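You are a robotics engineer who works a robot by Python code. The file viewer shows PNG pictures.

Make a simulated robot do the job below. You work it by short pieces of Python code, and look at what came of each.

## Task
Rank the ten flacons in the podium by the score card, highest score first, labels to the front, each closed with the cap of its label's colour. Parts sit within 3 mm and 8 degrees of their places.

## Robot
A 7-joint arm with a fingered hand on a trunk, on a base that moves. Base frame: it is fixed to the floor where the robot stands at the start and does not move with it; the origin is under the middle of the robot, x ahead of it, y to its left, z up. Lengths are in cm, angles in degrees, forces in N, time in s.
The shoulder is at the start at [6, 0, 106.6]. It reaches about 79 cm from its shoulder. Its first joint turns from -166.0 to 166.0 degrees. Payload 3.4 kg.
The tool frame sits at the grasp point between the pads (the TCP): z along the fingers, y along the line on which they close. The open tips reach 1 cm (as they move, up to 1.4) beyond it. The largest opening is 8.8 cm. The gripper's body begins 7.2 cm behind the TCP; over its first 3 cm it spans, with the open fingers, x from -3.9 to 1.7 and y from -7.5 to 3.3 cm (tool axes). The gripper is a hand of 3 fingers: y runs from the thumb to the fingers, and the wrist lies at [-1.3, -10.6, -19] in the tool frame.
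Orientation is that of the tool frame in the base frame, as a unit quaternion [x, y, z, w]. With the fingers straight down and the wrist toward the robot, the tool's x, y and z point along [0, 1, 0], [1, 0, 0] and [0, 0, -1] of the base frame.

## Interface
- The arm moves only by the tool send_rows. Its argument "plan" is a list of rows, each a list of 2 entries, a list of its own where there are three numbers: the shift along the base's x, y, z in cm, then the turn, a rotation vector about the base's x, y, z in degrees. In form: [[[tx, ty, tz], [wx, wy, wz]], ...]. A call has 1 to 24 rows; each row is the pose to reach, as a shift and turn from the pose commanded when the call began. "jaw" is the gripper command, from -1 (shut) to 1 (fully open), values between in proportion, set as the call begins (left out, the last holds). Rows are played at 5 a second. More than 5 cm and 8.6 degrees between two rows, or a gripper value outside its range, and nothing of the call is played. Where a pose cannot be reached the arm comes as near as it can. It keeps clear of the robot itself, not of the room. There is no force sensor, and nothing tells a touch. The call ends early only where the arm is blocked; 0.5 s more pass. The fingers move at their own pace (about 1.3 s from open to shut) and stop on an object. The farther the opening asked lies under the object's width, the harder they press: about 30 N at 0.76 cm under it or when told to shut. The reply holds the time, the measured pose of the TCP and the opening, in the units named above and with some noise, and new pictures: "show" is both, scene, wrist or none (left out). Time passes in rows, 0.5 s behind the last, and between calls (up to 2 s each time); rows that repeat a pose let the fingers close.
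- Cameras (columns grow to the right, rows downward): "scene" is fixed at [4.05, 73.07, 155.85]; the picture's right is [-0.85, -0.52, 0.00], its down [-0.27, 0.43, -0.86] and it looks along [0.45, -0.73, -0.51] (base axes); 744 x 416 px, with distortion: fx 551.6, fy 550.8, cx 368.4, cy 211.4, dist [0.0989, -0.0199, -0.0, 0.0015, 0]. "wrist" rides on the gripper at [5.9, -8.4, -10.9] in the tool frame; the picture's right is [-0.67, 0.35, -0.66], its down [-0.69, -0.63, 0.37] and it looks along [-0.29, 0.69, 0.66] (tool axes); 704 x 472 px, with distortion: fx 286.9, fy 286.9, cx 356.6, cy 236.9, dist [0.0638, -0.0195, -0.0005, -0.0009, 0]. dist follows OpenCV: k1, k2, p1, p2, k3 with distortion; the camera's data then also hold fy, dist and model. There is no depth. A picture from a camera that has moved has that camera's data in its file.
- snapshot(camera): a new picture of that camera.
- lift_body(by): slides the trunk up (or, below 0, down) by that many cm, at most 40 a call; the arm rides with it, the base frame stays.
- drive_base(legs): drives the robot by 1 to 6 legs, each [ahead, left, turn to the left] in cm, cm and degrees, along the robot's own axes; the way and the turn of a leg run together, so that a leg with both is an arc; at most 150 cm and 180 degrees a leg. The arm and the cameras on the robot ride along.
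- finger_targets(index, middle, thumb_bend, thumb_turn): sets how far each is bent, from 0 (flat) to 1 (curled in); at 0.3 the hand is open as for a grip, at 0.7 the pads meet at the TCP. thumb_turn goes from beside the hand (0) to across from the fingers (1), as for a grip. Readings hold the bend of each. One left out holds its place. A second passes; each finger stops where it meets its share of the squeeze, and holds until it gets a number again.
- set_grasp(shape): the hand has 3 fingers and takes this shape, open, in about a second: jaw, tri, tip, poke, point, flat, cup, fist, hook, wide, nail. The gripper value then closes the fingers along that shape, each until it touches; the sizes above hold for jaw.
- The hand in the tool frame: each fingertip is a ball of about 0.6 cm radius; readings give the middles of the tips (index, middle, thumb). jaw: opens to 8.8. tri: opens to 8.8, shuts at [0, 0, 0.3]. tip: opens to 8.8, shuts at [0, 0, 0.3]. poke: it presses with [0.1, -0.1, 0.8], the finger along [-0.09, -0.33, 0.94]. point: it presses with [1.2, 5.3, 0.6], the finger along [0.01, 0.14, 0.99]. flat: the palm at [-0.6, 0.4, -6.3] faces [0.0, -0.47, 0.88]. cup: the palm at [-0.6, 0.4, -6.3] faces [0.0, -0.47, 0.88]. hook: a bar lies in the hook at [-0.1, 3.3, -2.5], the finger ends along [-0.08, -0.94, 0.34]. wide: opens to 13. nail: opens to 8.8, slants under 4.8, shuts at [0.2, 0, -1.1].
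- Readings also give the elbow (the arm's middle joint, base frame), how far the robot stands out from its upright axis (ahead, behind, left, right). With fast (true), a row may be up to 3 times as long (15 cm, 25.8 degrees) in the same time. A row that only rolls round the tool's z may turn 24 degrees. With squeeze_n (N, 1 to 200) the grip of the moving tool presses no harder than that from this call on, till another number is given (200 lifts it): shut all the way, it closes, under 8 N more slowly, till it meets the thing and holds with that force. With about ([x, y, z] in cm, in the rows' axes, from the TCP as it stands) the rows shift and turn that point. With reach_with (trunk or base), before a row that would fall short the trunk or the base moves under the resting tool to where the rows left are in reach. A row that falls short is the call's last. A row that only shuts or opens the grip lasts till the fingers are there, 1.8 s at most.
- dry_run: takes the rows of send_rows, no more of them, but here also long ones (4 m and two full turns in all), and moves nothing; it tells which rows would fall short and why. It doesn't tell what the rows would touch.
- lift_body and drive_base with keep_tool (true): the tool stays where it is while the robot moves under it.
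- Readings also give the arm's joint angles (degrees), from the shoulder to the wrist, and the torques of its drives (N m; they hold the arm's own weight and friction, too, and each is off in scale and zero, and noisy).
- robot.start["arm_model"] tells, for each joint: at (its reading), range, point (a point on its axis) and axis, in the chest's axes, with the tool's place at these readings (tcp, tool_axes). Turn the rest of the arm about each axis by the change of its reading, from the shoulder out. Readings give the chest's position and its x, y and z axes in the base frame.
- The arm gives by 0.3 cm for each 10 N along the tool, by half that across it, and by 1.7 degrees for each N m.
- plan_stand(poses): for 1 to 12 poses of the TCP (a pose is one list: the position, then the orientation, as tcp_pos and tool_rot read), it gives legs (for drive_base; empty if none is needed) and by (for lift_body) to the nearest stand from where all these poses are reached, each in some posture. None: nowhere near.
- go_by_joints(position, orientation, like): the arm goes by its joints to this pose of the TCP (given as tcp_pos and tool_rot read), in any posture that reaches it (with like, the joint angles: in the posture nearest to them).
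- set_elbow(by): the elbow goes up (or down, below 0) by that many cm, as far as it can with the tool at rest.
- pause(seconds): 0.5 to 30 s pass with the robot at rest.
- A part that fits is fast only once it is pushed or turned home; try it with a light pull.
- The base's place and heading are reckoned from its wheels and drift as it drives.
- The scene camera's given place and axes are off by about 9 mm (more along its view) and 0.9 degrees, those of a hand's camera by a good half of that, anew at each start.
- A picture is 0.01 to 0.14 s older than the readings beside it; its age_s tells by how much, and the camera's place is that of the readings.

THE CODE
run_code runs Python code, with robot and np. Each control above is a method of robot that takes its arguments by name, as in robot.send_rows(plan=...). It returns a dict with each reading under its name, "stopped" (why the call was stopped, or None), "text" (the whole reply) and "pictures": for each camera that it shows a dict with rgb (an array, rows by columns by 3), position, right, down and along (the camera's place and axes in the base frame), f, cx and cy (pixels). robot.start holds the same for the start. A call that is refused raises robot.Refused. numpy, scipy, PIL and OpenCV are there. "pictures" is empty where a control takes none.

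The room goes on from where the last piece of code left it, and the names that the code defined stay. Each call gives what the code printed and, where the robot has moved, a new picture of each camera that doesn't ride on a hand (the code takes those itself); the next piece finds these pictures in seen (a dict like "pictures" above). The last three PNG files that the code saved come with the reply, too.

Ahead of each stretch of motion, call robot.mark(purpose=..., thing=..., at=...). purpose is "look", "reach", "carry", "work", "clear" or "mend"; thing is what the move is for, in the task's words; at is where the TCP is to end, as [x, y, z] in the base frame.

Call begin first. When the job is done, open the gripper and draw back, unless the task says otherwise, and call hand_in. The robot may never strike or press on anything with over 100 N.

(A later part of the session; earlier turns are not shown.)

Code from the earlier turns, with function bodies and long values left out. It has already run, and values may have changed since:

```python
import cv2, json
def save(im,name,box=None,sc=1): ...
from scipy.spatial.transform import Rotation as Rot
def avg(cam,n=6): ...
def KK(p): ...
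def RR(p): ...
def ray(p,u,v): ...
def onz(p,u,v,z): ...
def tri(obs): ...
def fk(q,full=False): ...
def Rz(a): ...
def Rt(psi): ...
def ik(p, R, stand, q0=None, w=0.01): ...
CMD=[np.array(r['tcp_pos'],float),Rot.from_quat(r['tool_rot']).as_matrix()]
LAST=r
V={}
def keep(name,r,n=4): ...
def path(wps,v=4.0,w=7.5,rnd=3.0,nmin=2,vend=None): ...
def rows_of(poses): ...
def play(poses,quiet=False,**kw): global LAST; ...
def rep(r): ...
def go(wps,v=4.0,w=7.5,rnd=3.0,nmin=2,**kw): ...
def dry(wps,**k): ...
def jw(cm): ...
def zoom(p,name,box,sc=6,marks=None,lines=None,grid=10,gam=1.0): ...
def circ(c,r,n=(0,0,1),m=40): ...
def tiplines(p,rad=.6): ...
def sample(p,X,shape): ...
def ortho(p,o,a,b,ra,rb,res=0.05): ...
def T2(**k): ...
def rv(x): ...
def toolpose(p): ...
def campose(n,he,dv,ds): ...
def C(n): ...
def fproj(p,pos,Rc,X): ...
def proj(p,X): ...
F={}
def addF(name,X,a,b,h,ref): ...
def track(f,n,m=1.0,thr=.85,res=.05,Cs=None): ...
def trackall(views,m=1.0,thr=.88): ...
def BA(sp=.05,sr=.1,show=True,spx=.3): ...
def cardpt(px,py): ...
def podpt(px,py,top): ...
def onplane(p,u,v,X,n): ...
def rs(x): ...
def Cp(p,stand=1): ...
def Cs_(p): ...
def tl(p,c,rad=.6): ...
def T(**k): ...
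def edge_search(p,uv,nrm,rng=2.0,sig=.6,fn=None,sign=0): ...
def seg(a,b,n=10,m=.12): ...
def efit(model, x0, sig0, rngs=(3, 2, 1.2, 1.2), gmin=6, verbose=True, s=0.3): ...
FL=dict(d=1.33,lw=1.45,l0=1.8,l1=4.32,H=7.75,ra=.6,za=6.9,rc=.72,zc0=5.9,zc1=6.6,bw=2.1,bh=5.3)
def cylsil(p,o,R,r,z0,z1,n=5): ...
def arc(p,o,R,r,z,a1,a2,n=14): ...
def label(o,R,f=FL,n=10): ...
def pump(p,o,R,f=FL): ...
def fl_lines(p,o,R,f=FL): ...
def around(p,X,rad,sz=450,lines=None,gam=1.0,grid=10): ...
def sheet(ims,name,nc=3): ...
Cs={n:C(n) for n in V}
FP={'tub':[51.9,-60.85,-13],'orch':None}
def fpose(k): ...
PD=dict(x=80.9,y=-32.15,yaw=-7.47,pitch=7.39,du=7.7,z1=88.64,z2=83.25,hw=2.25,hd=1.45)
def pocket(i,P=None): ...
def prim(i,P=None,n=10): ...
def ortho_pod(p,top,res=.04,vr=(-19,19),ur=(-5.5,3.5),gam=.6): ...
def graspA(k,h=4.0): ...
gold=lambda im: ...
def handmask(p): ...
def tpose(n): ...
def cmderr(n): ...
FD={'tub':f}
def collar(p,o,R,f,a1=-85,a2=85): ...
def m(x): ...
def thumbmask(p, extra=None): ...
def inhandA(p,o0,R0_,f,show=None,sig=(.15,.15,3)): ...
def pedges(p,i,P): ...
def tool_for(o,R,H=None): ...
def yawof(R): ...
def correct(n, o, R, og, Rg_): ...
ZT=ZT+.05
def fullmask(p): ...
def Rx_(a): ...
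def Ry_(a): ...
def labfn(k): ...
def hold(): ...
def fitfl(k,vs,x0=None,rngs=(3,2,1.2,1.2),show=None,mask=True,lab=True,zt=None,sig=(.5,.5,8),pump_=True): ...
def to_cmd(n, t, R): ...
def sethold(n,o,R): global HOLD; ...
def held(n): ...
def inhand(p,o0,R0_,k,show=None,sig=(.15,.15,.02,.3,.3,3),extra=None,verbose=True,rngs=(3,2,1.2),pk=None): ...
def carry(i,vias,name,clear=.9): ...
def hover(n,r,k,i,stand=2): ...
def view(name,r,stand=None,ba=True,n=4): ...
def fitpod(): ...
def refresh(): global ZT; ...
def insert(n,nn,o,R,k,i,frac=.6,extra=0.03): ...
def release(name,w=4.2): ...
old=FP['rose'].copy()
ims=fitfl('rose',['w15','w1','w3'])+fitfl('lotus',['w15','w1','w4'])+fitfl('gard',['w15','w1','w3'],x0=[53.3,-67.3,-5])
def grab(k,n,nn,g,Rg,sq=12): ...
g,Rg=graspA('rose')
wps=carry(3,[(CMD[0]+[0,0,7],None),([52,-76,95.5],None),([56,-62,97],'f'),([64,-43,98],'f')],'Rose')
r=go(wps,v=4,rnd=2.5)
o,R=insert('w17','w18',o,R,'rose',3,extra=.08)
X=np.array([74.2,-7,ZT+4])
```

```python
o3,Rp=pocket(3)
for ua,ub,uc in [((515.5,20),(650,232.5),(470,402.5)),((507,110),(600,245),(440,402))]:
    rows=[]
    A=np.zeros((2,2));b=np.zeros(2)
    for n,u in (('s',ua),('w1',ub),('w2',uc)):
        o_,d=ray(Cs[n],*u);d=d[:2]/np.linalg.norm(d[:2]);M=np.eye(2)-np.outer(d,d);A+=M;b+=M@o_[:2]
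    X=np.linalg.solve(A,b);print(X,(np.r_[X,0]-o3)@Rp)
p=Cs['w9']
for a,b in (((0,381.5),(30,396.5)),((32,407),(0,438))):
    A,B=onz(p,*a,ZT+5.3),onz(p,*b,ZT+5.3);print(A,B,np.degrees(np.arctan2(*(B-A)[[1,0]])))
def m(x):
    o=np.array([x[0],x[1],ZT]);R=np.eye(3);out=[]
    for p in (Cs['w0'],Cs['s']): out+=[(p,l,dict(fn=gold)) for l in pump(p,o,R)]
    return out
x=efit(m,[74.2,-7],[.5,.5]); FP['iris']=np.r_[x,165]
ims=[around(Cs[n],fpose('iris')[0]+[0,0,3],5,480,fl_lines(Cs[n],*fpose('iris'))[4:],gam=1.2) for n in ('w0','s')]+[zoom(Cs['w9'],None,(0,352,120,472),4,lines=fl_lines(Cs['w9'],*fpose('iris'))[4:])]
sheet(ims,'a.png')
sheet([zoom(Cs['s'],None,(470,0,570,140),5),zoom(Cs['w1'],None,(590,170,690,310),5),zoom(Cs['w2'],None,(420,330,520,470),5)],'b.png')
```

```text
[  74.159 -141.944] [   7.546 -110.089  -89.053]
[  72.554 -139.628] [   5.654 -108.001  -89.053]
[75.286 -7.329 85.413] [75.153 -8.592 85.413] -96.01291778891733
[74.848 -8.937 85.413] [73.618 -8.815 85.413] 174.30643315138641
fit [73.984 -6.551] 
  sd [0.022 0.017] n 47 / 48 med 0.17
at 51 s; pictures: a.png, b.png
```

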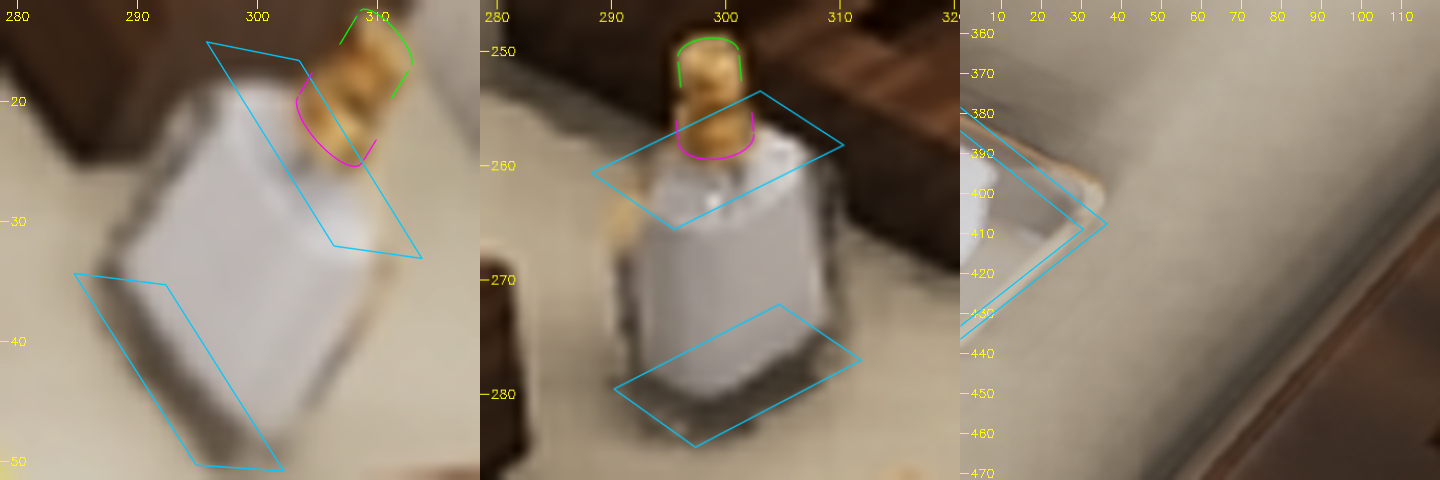

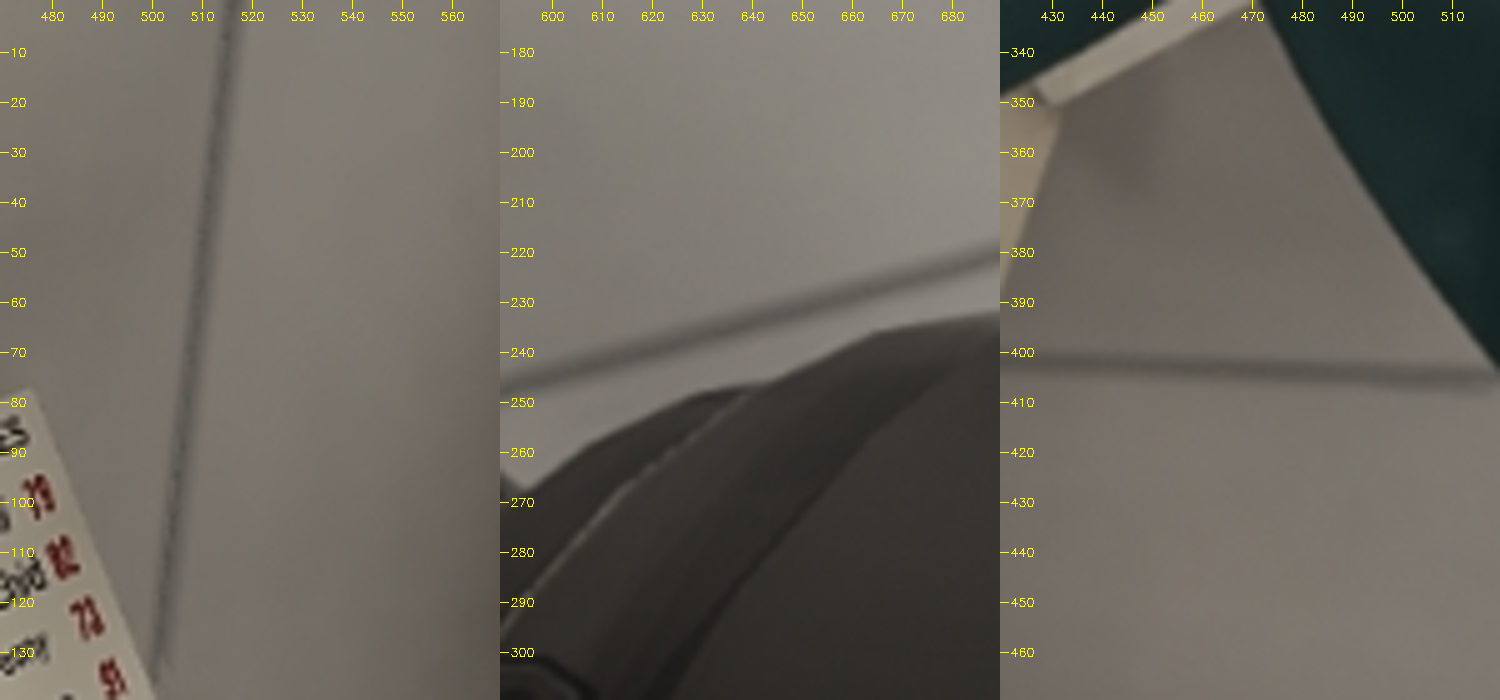

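```python
for ua,ub,uc in [((513.3,20),(650,231.5),(470,403.2)),((503.2,110),(600,245),(440,402))]:
    A=np.zeros((2,2));b=np.zeros(2)
    for n,u in (('s',ua),('w1',ub),('w2',uc)):
        o_,d=ray(Cs[n],*u);d=d[:2]/np.linalg.norm(d[:2]);M=np.eye(2)-np.outer(d,d);A+=M;b+=M@o_[:2]
    X=np.linalg.solve(A,b);print(X,(np.r_[X,0]-o3)@Rp)
FP['iris'][2]=174.2
def graspB(k,h=4.0,side=90,lean=0):
    o,R=fpose(k); Rg=Rt(FP[k][2]+side)@Ry_(lean); return o+[0,0,h]-Rg@[-.12,0,.3],Rg
st=(20.9,-37.1,-7.45,106.6)
for lean in (0,6,10):
    g,Rg=graspB('iris',side=-90,lean=lean)
    H=[Rg.T@(fpose('iris')[0]-g),Rg.T@fpose('iris')[1]]
    o4,R4=pocket(4); t4,Rw4=tool_for(o4+[0,0,1],R4,H)
    print(lean,'wrist pick',g+Rg@[-1.3,-10.6,-19],'place',t4+Rw4@[-1.3,-10.6,-19],'cam u',((t4+Rw4@[8.8,-9.4,-12])-o3)@Rp)
    print(ik(g,Rg,st,[0,60,30,50,0,50,-80]),ik(t4,Rw4,st,[-30,60,-30,50,0,50,80]),ik(t4+[0,0,3],Rw4,st,[-30,60,-30,50,0,50,80]))
```

```text
[  75.248 -143.274] [   8.798 -111.267  -89.053]
[  75.006 -142.887] [   8.508 -110.914  -89.053]
0 wrist pick [ 74.087 -17.216 103.413] place [ 80.202 -28.464 113.353] cam u [ 8.92   2.016 17.3  ]
(array([-11.348,  62.52 ,  34.72 ,  66.735,   5.128,  39.531, -70.526]), np.float64(0.00011308569624568944)) (array([-34.797,  60.231, -39.175,  51.199,  -3.081,  82.845, 101.099]), np.float64(0.00013392311572164726)) (array([-34.089,  58.456, -39.454,  48.27 ,  -3.725,  86.663,  99.343]), np.float64(0.00016814370321278894))
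6 wrist pick [ 76.088 -17.419 103.184] place [ 78.208 -28.203 113.124] cam u [ 7.585  2.016 18.165]
(array([-12.737,  66.907,  34.542,  58.106,   5.944,  48.336, -68.496]), np.float64(3.9495390154727306e-05)) (array([-40.176,  55.948, -42.104,  61.825,  -3.713,  73.803, 105.519]), np.float64(0.00010454483099791231)) (array([-39.736,  53.713, -42.413,  59.535,  -4.565,  77.398, 103.846]), np.float64(9.803046533577091e-05))
10 wrist pick [ 77.404 -17.553 102.915] place [ 76.897 -28.032 112.855] cam u [ 6.649  2.016 18.662]
(array([-14.02 ,  70.389,  34.452,  51.322,   6.399,  54.538, -66.941]), np.float64(9.175235160177414e-05)) (array([-43.686,  53.904, -44.326,  67.787,  -4.083,  68.256, 108.546]), np.float64(0.00015336512843278947)) (array([-43.355,  51.396, -44.619,  65.763,  -5.127,  71.776, 106.941]), np.float64(0.00014600830545073647))
at 51 s; pictures: none, as the robot has not moved
```

```python
print('box corner',(onz(Cs['s'],283,285,ZT)-o3)@Rp,(onz(Cs['w9'],103,204,ZT)-o3)@Rp)
g,Rg=graspB('iris',side=-90,lean=12)
wps=[(CMD[0]+[0,0,7],None),([73,-23,99.5],Rt(35)),(g+[-.5,-1,11],Rg),(g+[0,0,5.2],Rg)]
dry(wps); 
release('Rose flacon',5.5)
robot.mark(purpose='reach',thing='Iris flacon',at=g.round(1).tolist())
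r=go(wps,v=4,rnd=2.5)
p=view('w19',r); print(cmderr('w19'))
save(p['rgb'],'b.png',None,2)
sheet([around(p,fpose('iris')[0]+[0,0,4],6,900,fl_lines(p,*fpose('iris'))[4:]+tl(V['w19'],p))],'a.png')
```

```text
box corner [-8.778 28.525 -8.94 ] [ 1.775 29.271 -8.94 ]
every row is in reach
fingertips at the last pose, as now bent (base frame): [[73.5, -4.8, 89.5], [75.0, -5.0, 89.2], [73.7, -8.3, 89.5]]
t 56.2 tcp [74.09, -6.45, 89.76] err [0.16  0.095 0.129] rerr [-0.133  0.193  0.051] w 5.38 q [-32.5, 63.3, -8.1, 46.8, 48.8, 69.3, -76.2] 
   tips [[0.52, 3.27, 0.28], [-1.0, 3.29, 0.26], [0.04, -3.46, 0.36]] tq [0.04, -14.53, 0.14, -4.69, 0.44, -0.01, -0.02] chestz 106.73
few features 0
ZT 80.113 pod 80.953 -31.806 -7.45
(array([-0.008, -0.117,  0.086]), array([-0.208,  0.245,  0.084]))
at 56 s; pictures: scene, b.png, a.png
```

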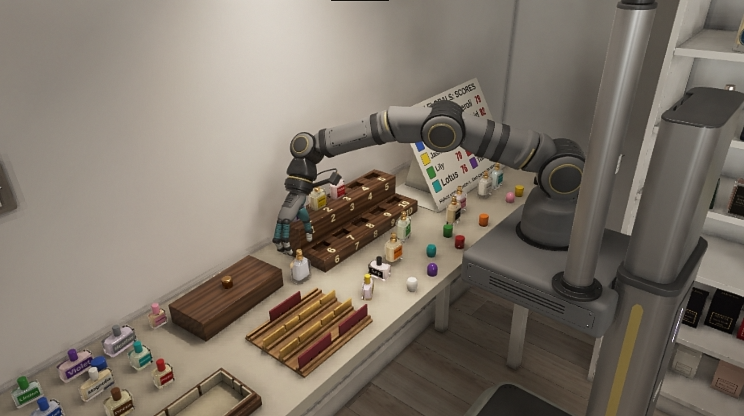

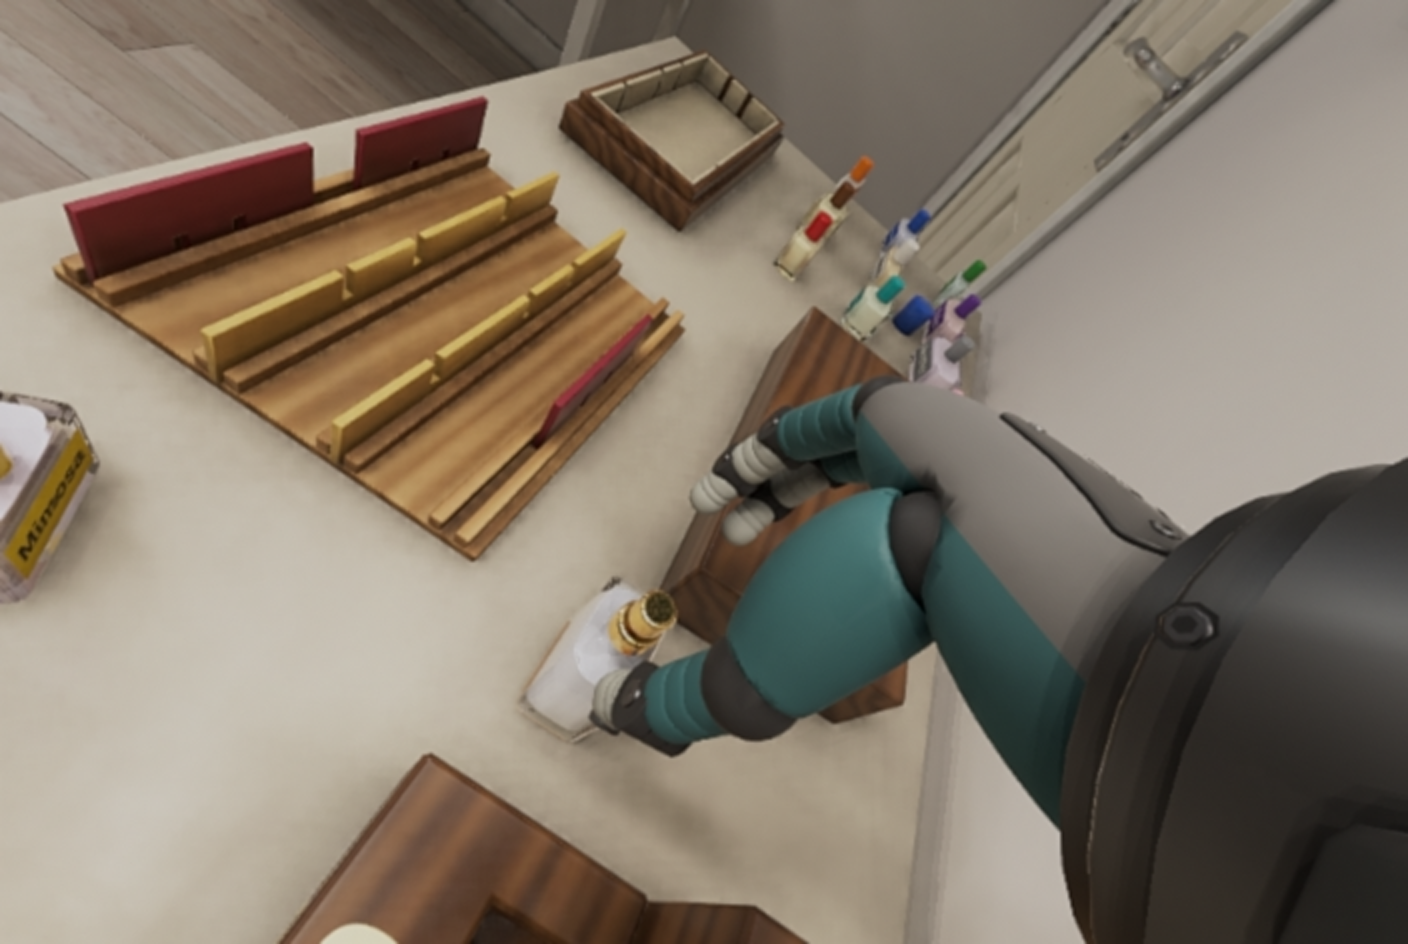

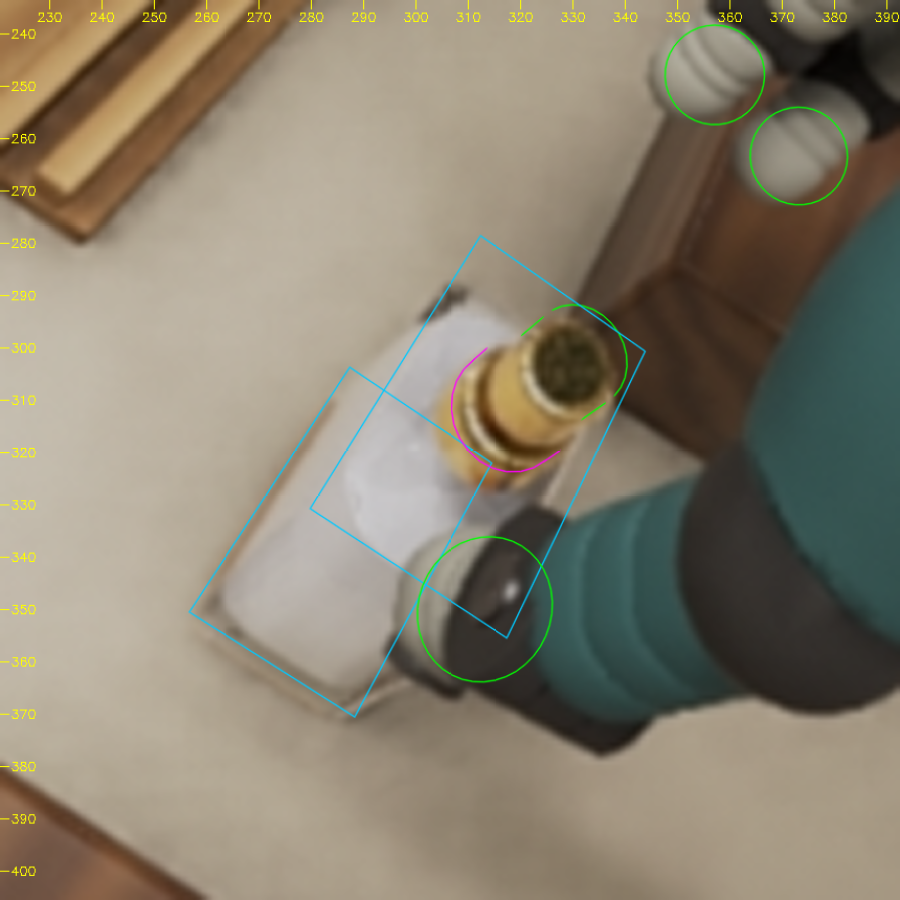

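```python
X=onz(Cs['w9'],103,204,ZT); o_,d=ray(Cs['w9'],107.5,173.5); s_=((X-o_)[:2]@d[:2])/(d[:2]@d[:2]); print('box top',o_+s_*d)
p=dict(Cs['w19']);p['mask']=thumbmask(p)
def m(x):
    o=np.array([x[0],x[1],ZT+x[2]]);R=np.eye(3)
    return [(p,l,dict(fn=gold)) for l in pump(p,o,R)+collar(p,o,R,FL)]
x=efit(m,[73.9,-6.7,0],[.5,.5,.03],rngs=(4,2,1.2)); FP['iris'][:2]=x[:2]
f_=dict(FL);f_.update(d=1.3,bw=2.08)
a=around(p,fpose('iris')[0]+[0,0,3],3.5,700,fl_lines(p,*fpose('iris'),f_)[4:],gam=1.5)
b=around(p,fpose('iris')[0]+[0,0,3],3.5,700,None,gam=1.5)
sheet([a,b],'a.png',2)
```

```text
box top [86.47  -2.942 84.564]
fit [73.896 -6.839  0.032] 
  sd [0.008 0.014 0.029] n 42 / 48 med 0.2
at 56 s; pictures: a.png
```

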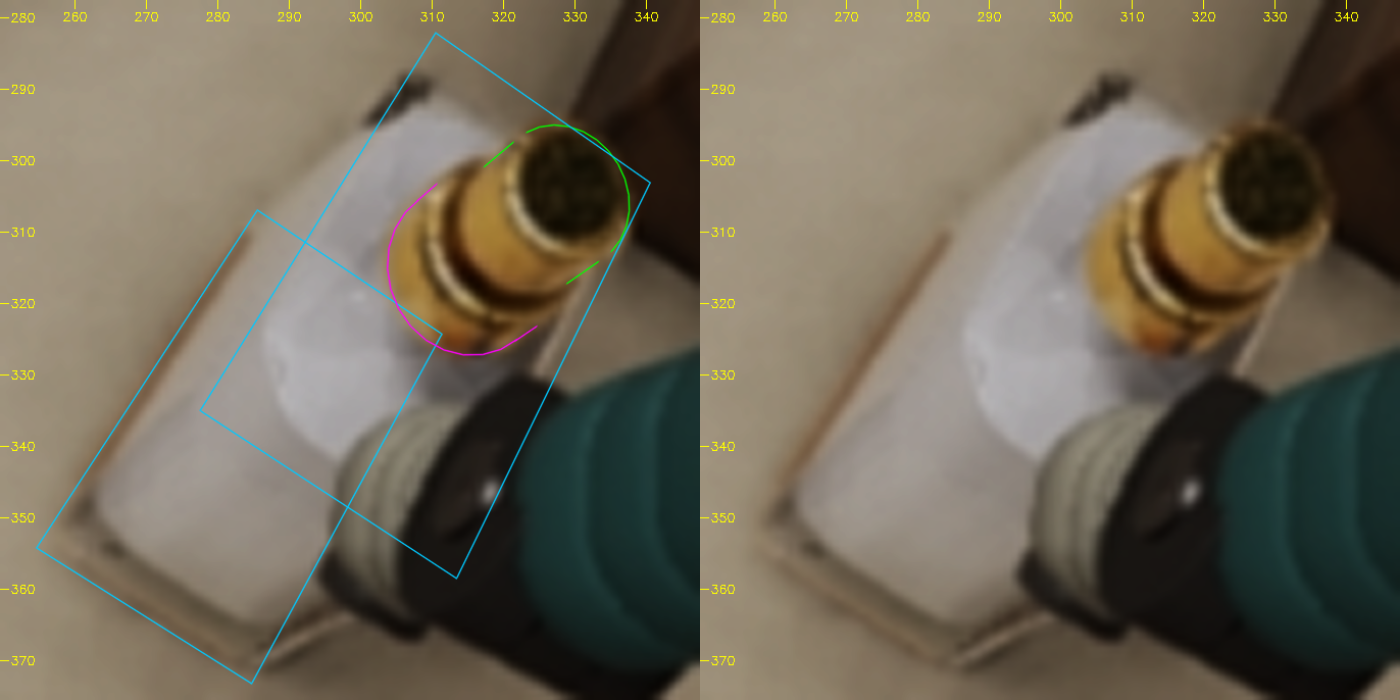

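```python
def graspB(k,h=4.0,side=90,lean=0):
    o,R=fpose(k); Rg=Rt(FP[k][2]+side)@Ry_(lean); return o+[0,0,h]-Rg@[-.19,-.03,.3],Rg
FD['iris']=dict(FL)
g,Rg=graspB('iris',side=-90,lean=12)
grab('iris','w19','w20',g-[0,0,.1],Rg,sq=14)
sheet([around(Cs['w20'],held('w20')[0]+[0,0,3],4,700,fl_lines(Cs['w20'],*held('w20'),f_)[4:],gam=1.3),around(Cs['w20'],held('w20')[0]+[0,0,3],4,700,None,gam=1.3)],'a.png',2)
```

```text
t 59.8 tcp [73.92, -6.61, 84.18] err [ 0.135  0.07  -0.08 ] rerr [-0.024 -0.046  0.102] w 3.6 q [-32.9, 67.8, -9.0, 48.7, 52.4, 64.7, -81.7] 
   tips [[0.54, 2.31, 0.3], [-0.85, 2.36, 0.31], [0.05, -2.55, 0.14]] tq [-0.02, -14.52, -0.01, -4.59, 0.45, 0.07, 0.02] chestz 106.54
few features 0
ZT 80.113 pod 80.956 -31.806 -7.45
(array([-0.041, -0.148,  0.024]), array([-0.206, -0.005,  0.036]))
fit [-0.001 -0.264  0.004 -0.17  -0.151 -0.   ] 
  sd [0.014 0.02  0.02  0.282 0.245 3.   ] n 23 / 48 med 0.18
HOLD [-1.036 -0.271  4.041] [  9.504  -9.213 -89.675]
at 60 s; pictures: scene, a.png
```

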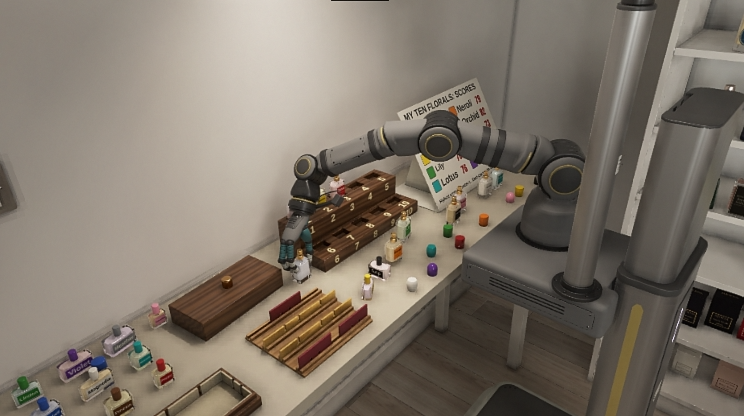

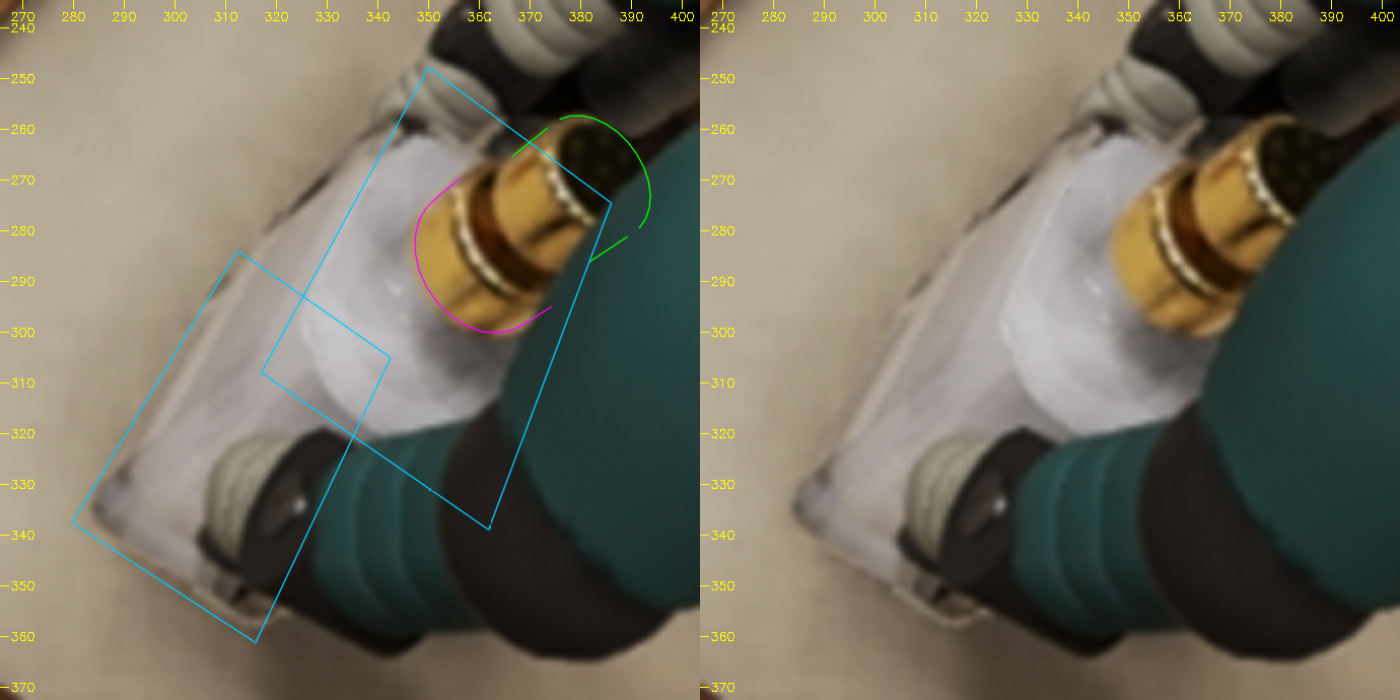

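```python
Rl=lambda psi:Rt(psi)@Ry_(12)
o4,R4=pocket(4); t4,Rw4=tool_for(o4+[0,0,.9],R4); t4=t4-[-.05,-.1,.15]
wps=[(CMD[0]+[0,0,4],None),(CMD[0]+[-2,-1,9],Rl(65)),([68,-19,97],Rl(10)),([70,-33,97.5],Rl(-50)),(t4+[-4,.5,3],Rl(-90)),(t4+[0,0,1.5],Rw4),(t4,Rw4)]
ps=path(wps,v=3.5,w=10,rnd=2.5);print(len(ps))
print(robot.dry_run(plan=rows_of(ps[:24]))['text'])
q=LAST['joint angles']
for P_,R_ in ps[::3]+ps[-1:]:
    q,e=ik(P_,R_,st,q); print(P_.round(1),q.round(),round(e,2), 'cam u %.1f'%((P_+R_@[9.1,-9.4,-13.5]-o3)@Rp)[0])
```

```text
22
would fall short: row 21, 22 (row 21: the arm is stretched; short by 1.3 cm and 181.0 degrees; another posture of the arm reaches the last pose; with reach_with the robot looks for a place from which the rows are in reach)
fingertips at the last pose, as now bent (base frame): [[80.4, -41.7, 93.9], [79.1, -41.6, 93.6], [80.6, -36.8, 93.9]]
[73.8 -6.7 86. ] [-33.  65.  -9.  50.  52.  65. -81.] 0.0 cam u -16.3
[71.5 -8.6 93.4] [-39.  39. -14.  82.  56.  49. -70.] 0.0 cam u -21.5
[ 69.5 -14.6  95.5] [-46.  20. -20. 108.  57.  27. -52.] 0.0 cam u -24.7
[ 68.3 -20.8  97.1] [-86.  14. -62. 122.  38.  16. -10.] 0.0 cam u -24.3
[ 69.2 -27.7  97.3] [-102.   34.  -87.  123.   41.   23.   17.] 0.0 cam u -18.9
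[ 71.1 -34.   97.4] [-92.  54. -90. 115.  41.  38.  44.] 0.0 cam u -11.0
[ 75.7 -38.2  97. ] [-72.  69. -87.  92.  39.  61.  73.] 0.0 cam u -0.2
[ 80.2 -39.3  94. ] [-57.  77. -84.  70.  40.  72.  88.] 0.0 cam u 6.3
[ 80.2 -39.3  94. ] [-57.  77. -84.  70.  40.  72.  88.] 0.0 cam u 6.3
at 60 s; pictures: scene
```

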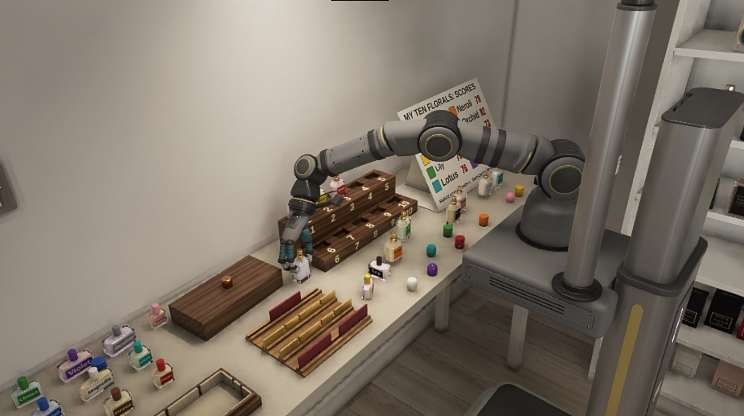

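```python
def rows_of(poses):
    out=[];prev=np.zeros(3)
    for p,R in poses:
        w=np.degrees(Rot.from_matrix(R@CMD[1].T).as_rotvec());n=np.linalg.norm(w)
        if n>90:
            w2=w*(n-360)/n
            if np.linalg.norm(w2-prev)<np.linalg.norm(w-prev): w=w2
        prev=w;out.append([(p-CMD[0]).round(3).tolist(),w.round(3).tolist()])
    return out
d=robot.dry_run(plan=rows_of(ps))['text'];print(d)
assert d.startswith('every row')
robot.mark(purpose='carry',thing='Iris flacon to pocket 4',at=(t4-[0,0,2.2]).round(1).tolist())
r=play(ps,fast=True)
def hover(n,r,k,i):
    p=view(n,r); print(cmderr(n)); sc=Cs_(avg('scene',6)); oi,Ri=pocket(i)
    o,R=inhand(p,*held(n),k,'a.png',sig=(.1,.1,.05,1,1,2),extra=[sc],pk=i); sethold(n,o,R)
    print('offset in pocket frame',(o-oi)@Ri,np.degrees(Rot.from_matrix(Ri.T@R).as_rotvec())); return o,R
o,R=hover('w21',r,'iris',4)
save(Cs['w21']['rgb'],'b.png',None,2)
```

```text
every row is in reach
fingertips at the last pose, as now bent (base frame): [[80.4, -41.7, 93.9], [79.1, -41.6, 93.6], [80.6, -36.8, 93.9]]
t 64.8 tcp [80.26, -39.21, 94.19] err [0.068 0.096 0.218] rerr [-0.095 -0.171  0.088] w 3.5 q [-54.8, 68.3, -72.1, 69.7, 25.6, 68.2, 94.5] 
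   tips [[0.54, 2.31, 0.3], [-1.0, 2.27, 0.26], [-0.07, -2.64, 0.33]] tq [0.46, -11.41, -5.15, -2.78, -0.55, -0.17, 0.0] chestz 106.71
few features 1
ZT 80.113 pod 80.955 -31.806 -7.46
(array([0.016, 0.074, 0.343]), array([ 0.031, -0.089,  0.117]))
fit [-0.161 -0.143 -0.234 -1.523  1.003  3.832] 
  sd [0.015 0.025 0.025 0.553 0.398 0.965] n 57 / 80 med 0.27
HOLD [-1.273  0.007  4.228] [  9.248 -10.902 -93.611]
offset in pocket frame [-0.143 -0.094  0.861] [-1.594  0.716  3.956]
at 65 s; pictures: scene, a.png, b.png
```

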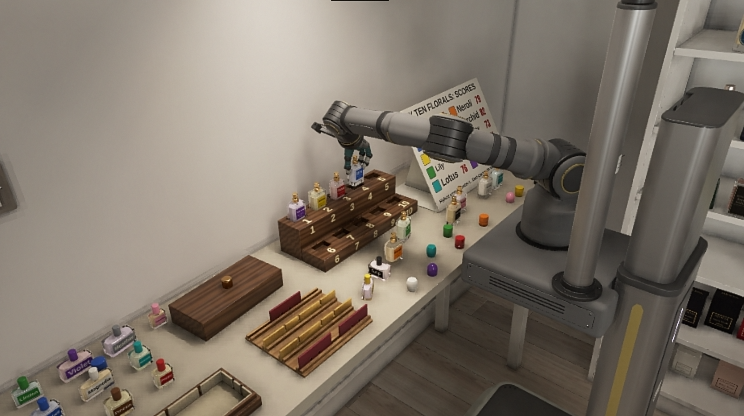

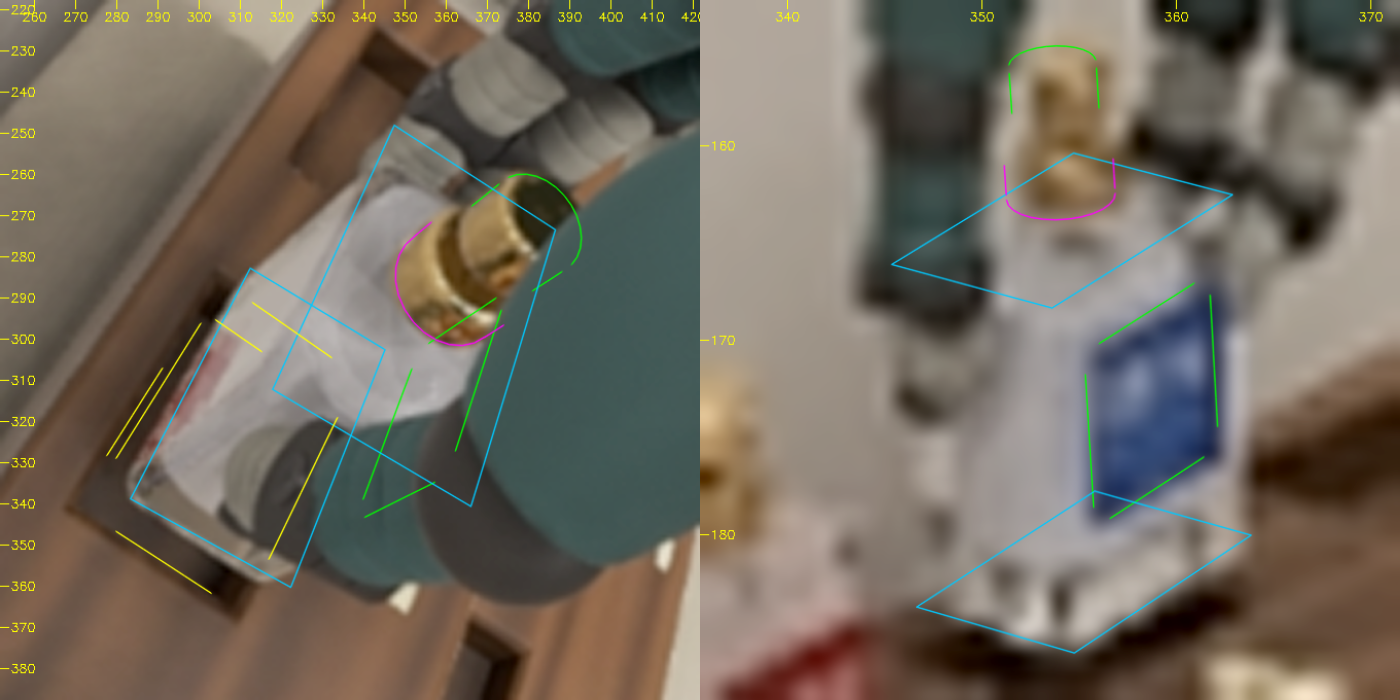

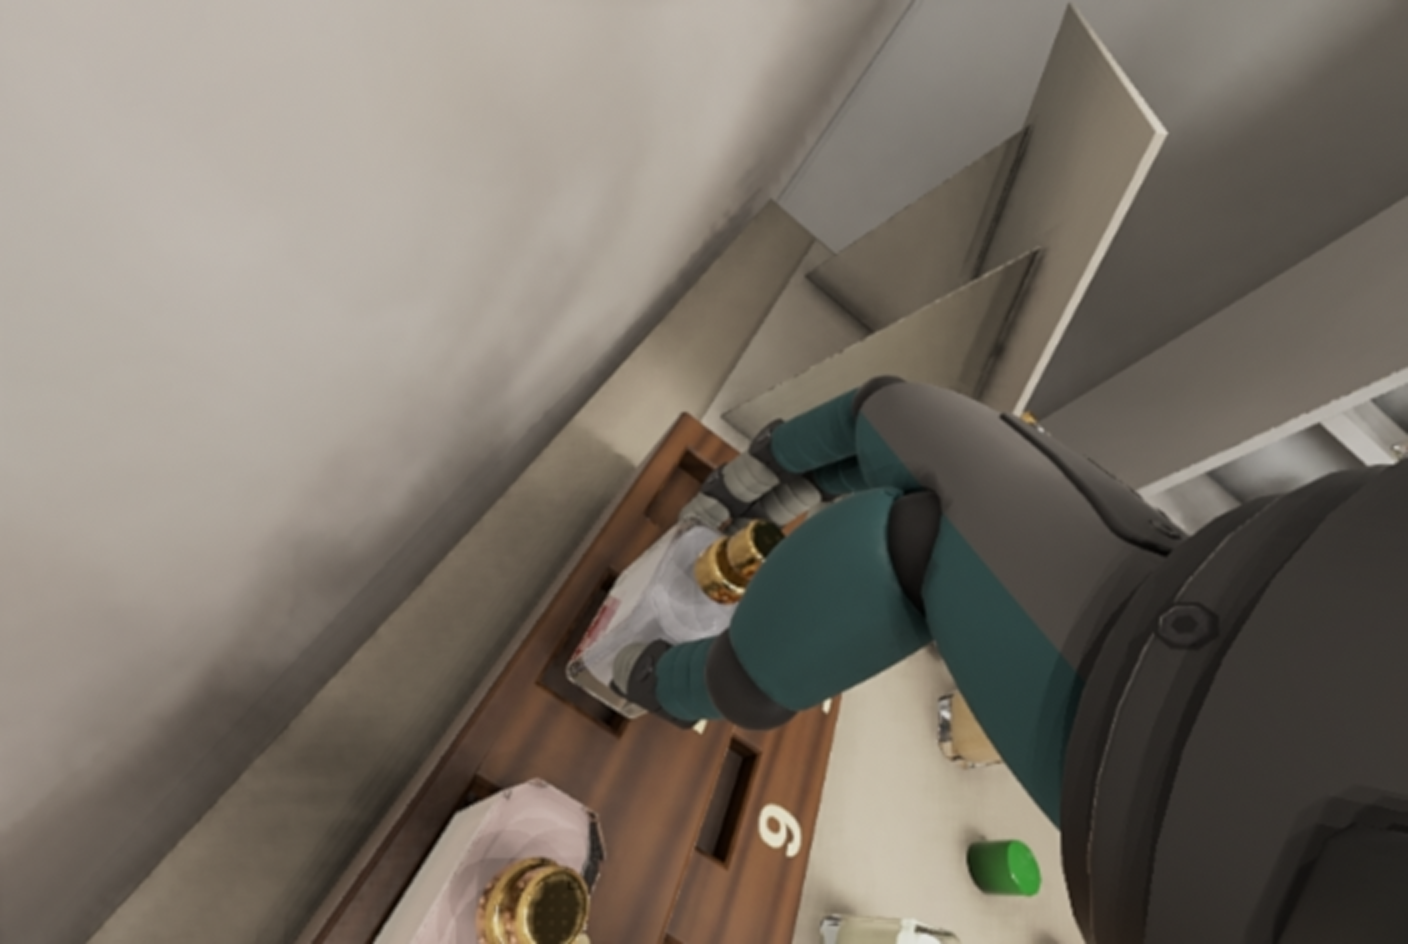

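```python
def pedges(p,i,P,n=8):
    o,R=pocket(i,P); c=R.T@(p['position']-o); ch,dep=P['ch'],P['dep']; out=[]
    for ax,s in ((0,1),(0,-1),(1,1),(1,-1)):
        h=P['hd'] if ax==0 else P['hw']; l=P['hw'] if ax==0 else P['hd']; t=(s*c[ax]-h)/c[2]
        def mk(hh,z,m):
            a=np.zeros(3);a[ax]=s*hh;a[2]=z;b=a.copy();a[1-ax]=-l;b[1-ax]=l;return seg(a,b,n,m)
        if t<.85: out.append(mk(h,-ch,.2))
        elif t>1.15: out.append(mk(h+ch,0,.2))
        if -.8*2*h/dep<t<-.3: out.append(mk(h,-dep,.33))
    return [l@R.T+o for l in out]
def hull(p,o,R,M,grow=0.15):
    pts=np.array([[a*(1.35+grow),b*(2.05+grow),z] for a in(1,-1) for b in(1,-1) for z in(0,5.5)]+[[a*1.2,b*1.2,8.6] for a in(1,-1) for b in(1,-1)])@R.T+o
    if ((pts-p['position'])@p['along']).min()<1: return
    cv2.fillConvexPoly(M,cv2.convexHull(np.clip(proj(p,pts),-2000,2000).astype(np.int32)),1)
PLACED={1:'tub',2:'jas',3:'rose'}
def edgepose(n,ii,objs=(),show=None,sig=(.1,.1,.1,.1,.1,.1),store=True):
    p=dict(Cs[n]); M=fullmask(p).astype(np.uint8)
    for o,R in objs: hull(p,o,R,M)
    for i in PLACED: hull(p,pocket(i)[0]-[0,0,PD['dep']],pocket(i)[1],M)
    p['mask']=M>0; edge_search(p,np.array([[9.,9]]),np.array([[1.,0]])); t=tpose(n)[0]
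    def cam(x):
        q=dict(p);D=rv(x[3:]);q['position']=t+x[:3]+D@(p['position']-t);q['right'],q['down'],q['along']=RR(p)@D.T;return q
    E=[l for i in ii for l in pedges(p,i,PD) if ((l-p['position'])@p['along']).min()>3]
    x=efit(lambda x:[(cam(x),l,dict(gmin=3)) for l in E],np.zeros(6),sig,rngs=(3,2,1.2),s=.5); q=cam(x)
    if show: 
        u=np.vstack([proj(q,l) for l in E]);u=np.clip(u,0,[703,471]);b=np.r_[u.min(0)-15,u.max(0)+15]
        zoom(q,show,b,min(6,1300/max(b[2:]-b[:2])),lines=[proj(q,l) for l in E]+[(c[:,0].astype(float),(255,0,0)) for c in cv2.findContours(M,0,1)[0]],gam=.7,grid=50)
    if store:
        for i in ii:
            o,R=pocket(i)
            k='t%d'%i; u=proj(q,F[k]['X'])[0]
            if n not in F[k]['obs'] and 0<u[0]<704 and 0<u[1]<472: EXTRA.append((k,n,u))
    return x,q
EXTRA=[]
x,q=edgepose('w21',[4,5,9,10,8],[held('w21')],show='a.png',sig=(.2,.2,.15,.15,.15,.15),store=False)
print([k for k,f in F.items() if 'w21' in f['obs']], proj(q,F['t9']['X'])-F['t9']['obs']['w21'],proj(Cs['w21'],F['t9']['X'])-F['t9']['obs']['w21'])
```

```text
fit [0. 0. 0. 0. 0. 0.] 
  sd [0.2  0.2  0.15 0.15 0.15 0.15] n 0 / 216 med None
['t9'] [[ 1.233 -0.099]] [[ 1.233 -0.099]]
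at 65 s; pictures: a.png
```

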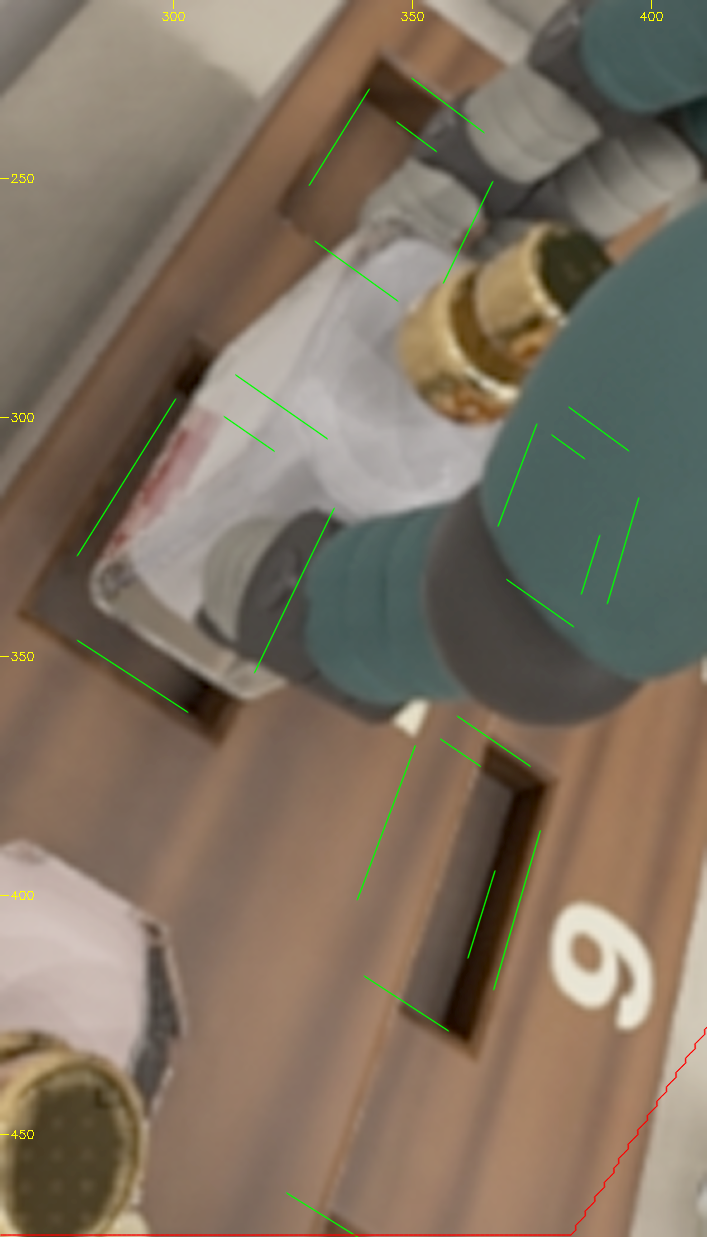

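```python
def hull(p,o,R,M,grow=0.15):
    pts=np.array([[a*(1.35+grow),b*(2.05+grow),z] for a in(1,-1) for b in(1,-1) for z in(0,5.5)]+[[a*1.2,b*1.2,8.6] for a in(1,-1) for b in(1,-1)])@R.T+o
    c=(pts-p['position'])@RR(p).T; r_=np.hypot(c[:,0],c[:,1])/np.maximum(c[:,2],1e-3)
    if r_.min()>1.5 or c[:,2].min()<.5: return
    x=c[:,:2]/c[:,2:]; rr=np.minimum(r_,1.5)**2; g=1+p['dist'][0]*rr+p['dist'][1]*rr*rr
    cv2.fillConvexPoly(M,cv2.convexHull((x*g[:,None]*p['f']+[p['cx'],p['cy']]).astype(np.int32)),1)
def vis_low(p,l):
    # is a lower-tier edge hidden by the upper tier?
    o,R=pocket(3); c=R.T@(p['position']-o); q=(l-o)@R
    s=(0-c[2])/(q[:,2]-c[2]); u=c[0]+s*(q[:,0]-c[0]); return (u<-5.3).all()
def edgepose(n,ii,objs=(),show=None,sig=(.1,.1,.1,.1,.1,.1)):
    p=dict(Cs[n]); M=fullmask(p).astype(np.uint8)
    for o,R in objs: hull(p,o,R,M)
    for i in PLACED: hull(p,pocket(i)[0]-[0,0,PD['dep']],pocket(i)[1],M)
    p['mask']=M>0; edge_search(p,np.array([[9.,9]]),np.array([[1.,0]])); t=tpose(n)[0]
    def cam(x):
        q=dict(p);D=rv(x[3:]);q['position']=t+x[:3]+D@(p['position']-t);q['right'],q['down'],q['along']=RR(p)@D.T;return q
    def inview(l):
        d=l-p['position']; return ((d@p['along'])/np.linalg.norm(d,axis=1)).min()>.56
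    E=[l for i in ii for l in pedges(p,i,PD) if inview(l) and (i<6 or vis_low(p,l))]
    x=efit(lambda x:[(cam(x),l,dict(gmin=3)) for l in E],np.zeros(6),sig,rngs=(3,2,1.2),s=.5); q=cam(x)
    if show: 
        u=np.vstack([proj(q,l) for l in E]);u=np.clip(u,0,[703,471]);b=np.r_[u.min(0)-15,u.max(0)+15]
        zoom(q,show,b,min(6,1300/max(b[2:]-b[:2])),lines=[proj(q,l) for l in E]+[(c[:,0].astype(float),(255,0,0)) for c in cv2.findContours(M,0,1)[0]],gam=.7,grid=50)
    return x,q
x,q=edgepose('w21',[4,5,9],[held('w21')],show='a.png',sig=(.2,.2,.15,.15,.15,.15))
print(proj(q,F['t9']['X'])-F['t9']['obs']['w21'])
```

```text
fit [-0.379 -0.201 -0.269 -0.186 -0.293  0.054] 
  sd [0.016 0.018 0.044 0.124 0.112 0.11 ] n 48 / 96 med 0.16
[[-0.066  1.505]]
at 65 s; pictures: a.png
```

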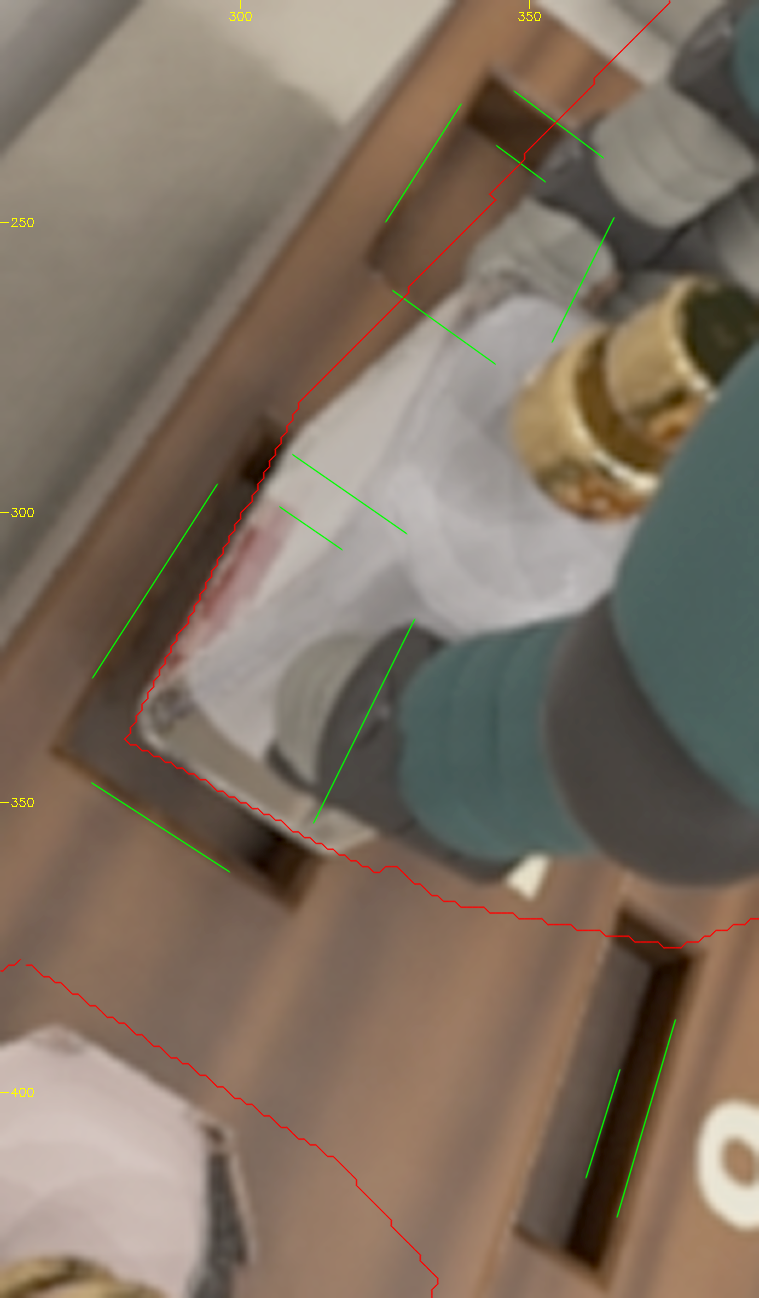

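```python
def pc(i,a,b,z=0,outer=True):
    o,R=pocket(i);e=PD['ch']*outer; return o+R@[a*(PD['hd']+e),b*(PD['hw']+e),z]
p=Cs['w21']
pts=[pc(4,1,1),pc(4,-1,1),pc(4,1,-1),pc(9,-1,1),pc(9,-1,-1),pc(5,1,-1),pc(5,1,1),pc(3,1,-1)]
def tiles(p,pts,h=14,sc=12,gam=.6):
    return [zoom(p,None,(int(u[0])-h,min(int(u[1]),471-h)-h,int(u[0])+h,min(int(u[1]),471-h)+h),sc,marks=[u],gam=gam,grid=5) for u in proj(p,np.array(pts))]
sheet(tiles(p,pts),'a.png',4); print(proj(p,np.array(pts)))
a=zoom(Cs['w20'],None,(270,240,400,370),6,gam=1.1);b=zoom(Cs['w21'],None,(270,240,400,370),6,gam=1.1)
sheet([a,b],'b.png',2)
```

```text
[[268.168 341.812]
 [312.742 370.729]
 [306.38  281.782]
 [365.678 436.238]
 [383.113 375.051]
 [344.718 221.258]
 [321.51  257.936]
 [241.116 384.185]]
at 65 s; pictures: a.png, b.png
```

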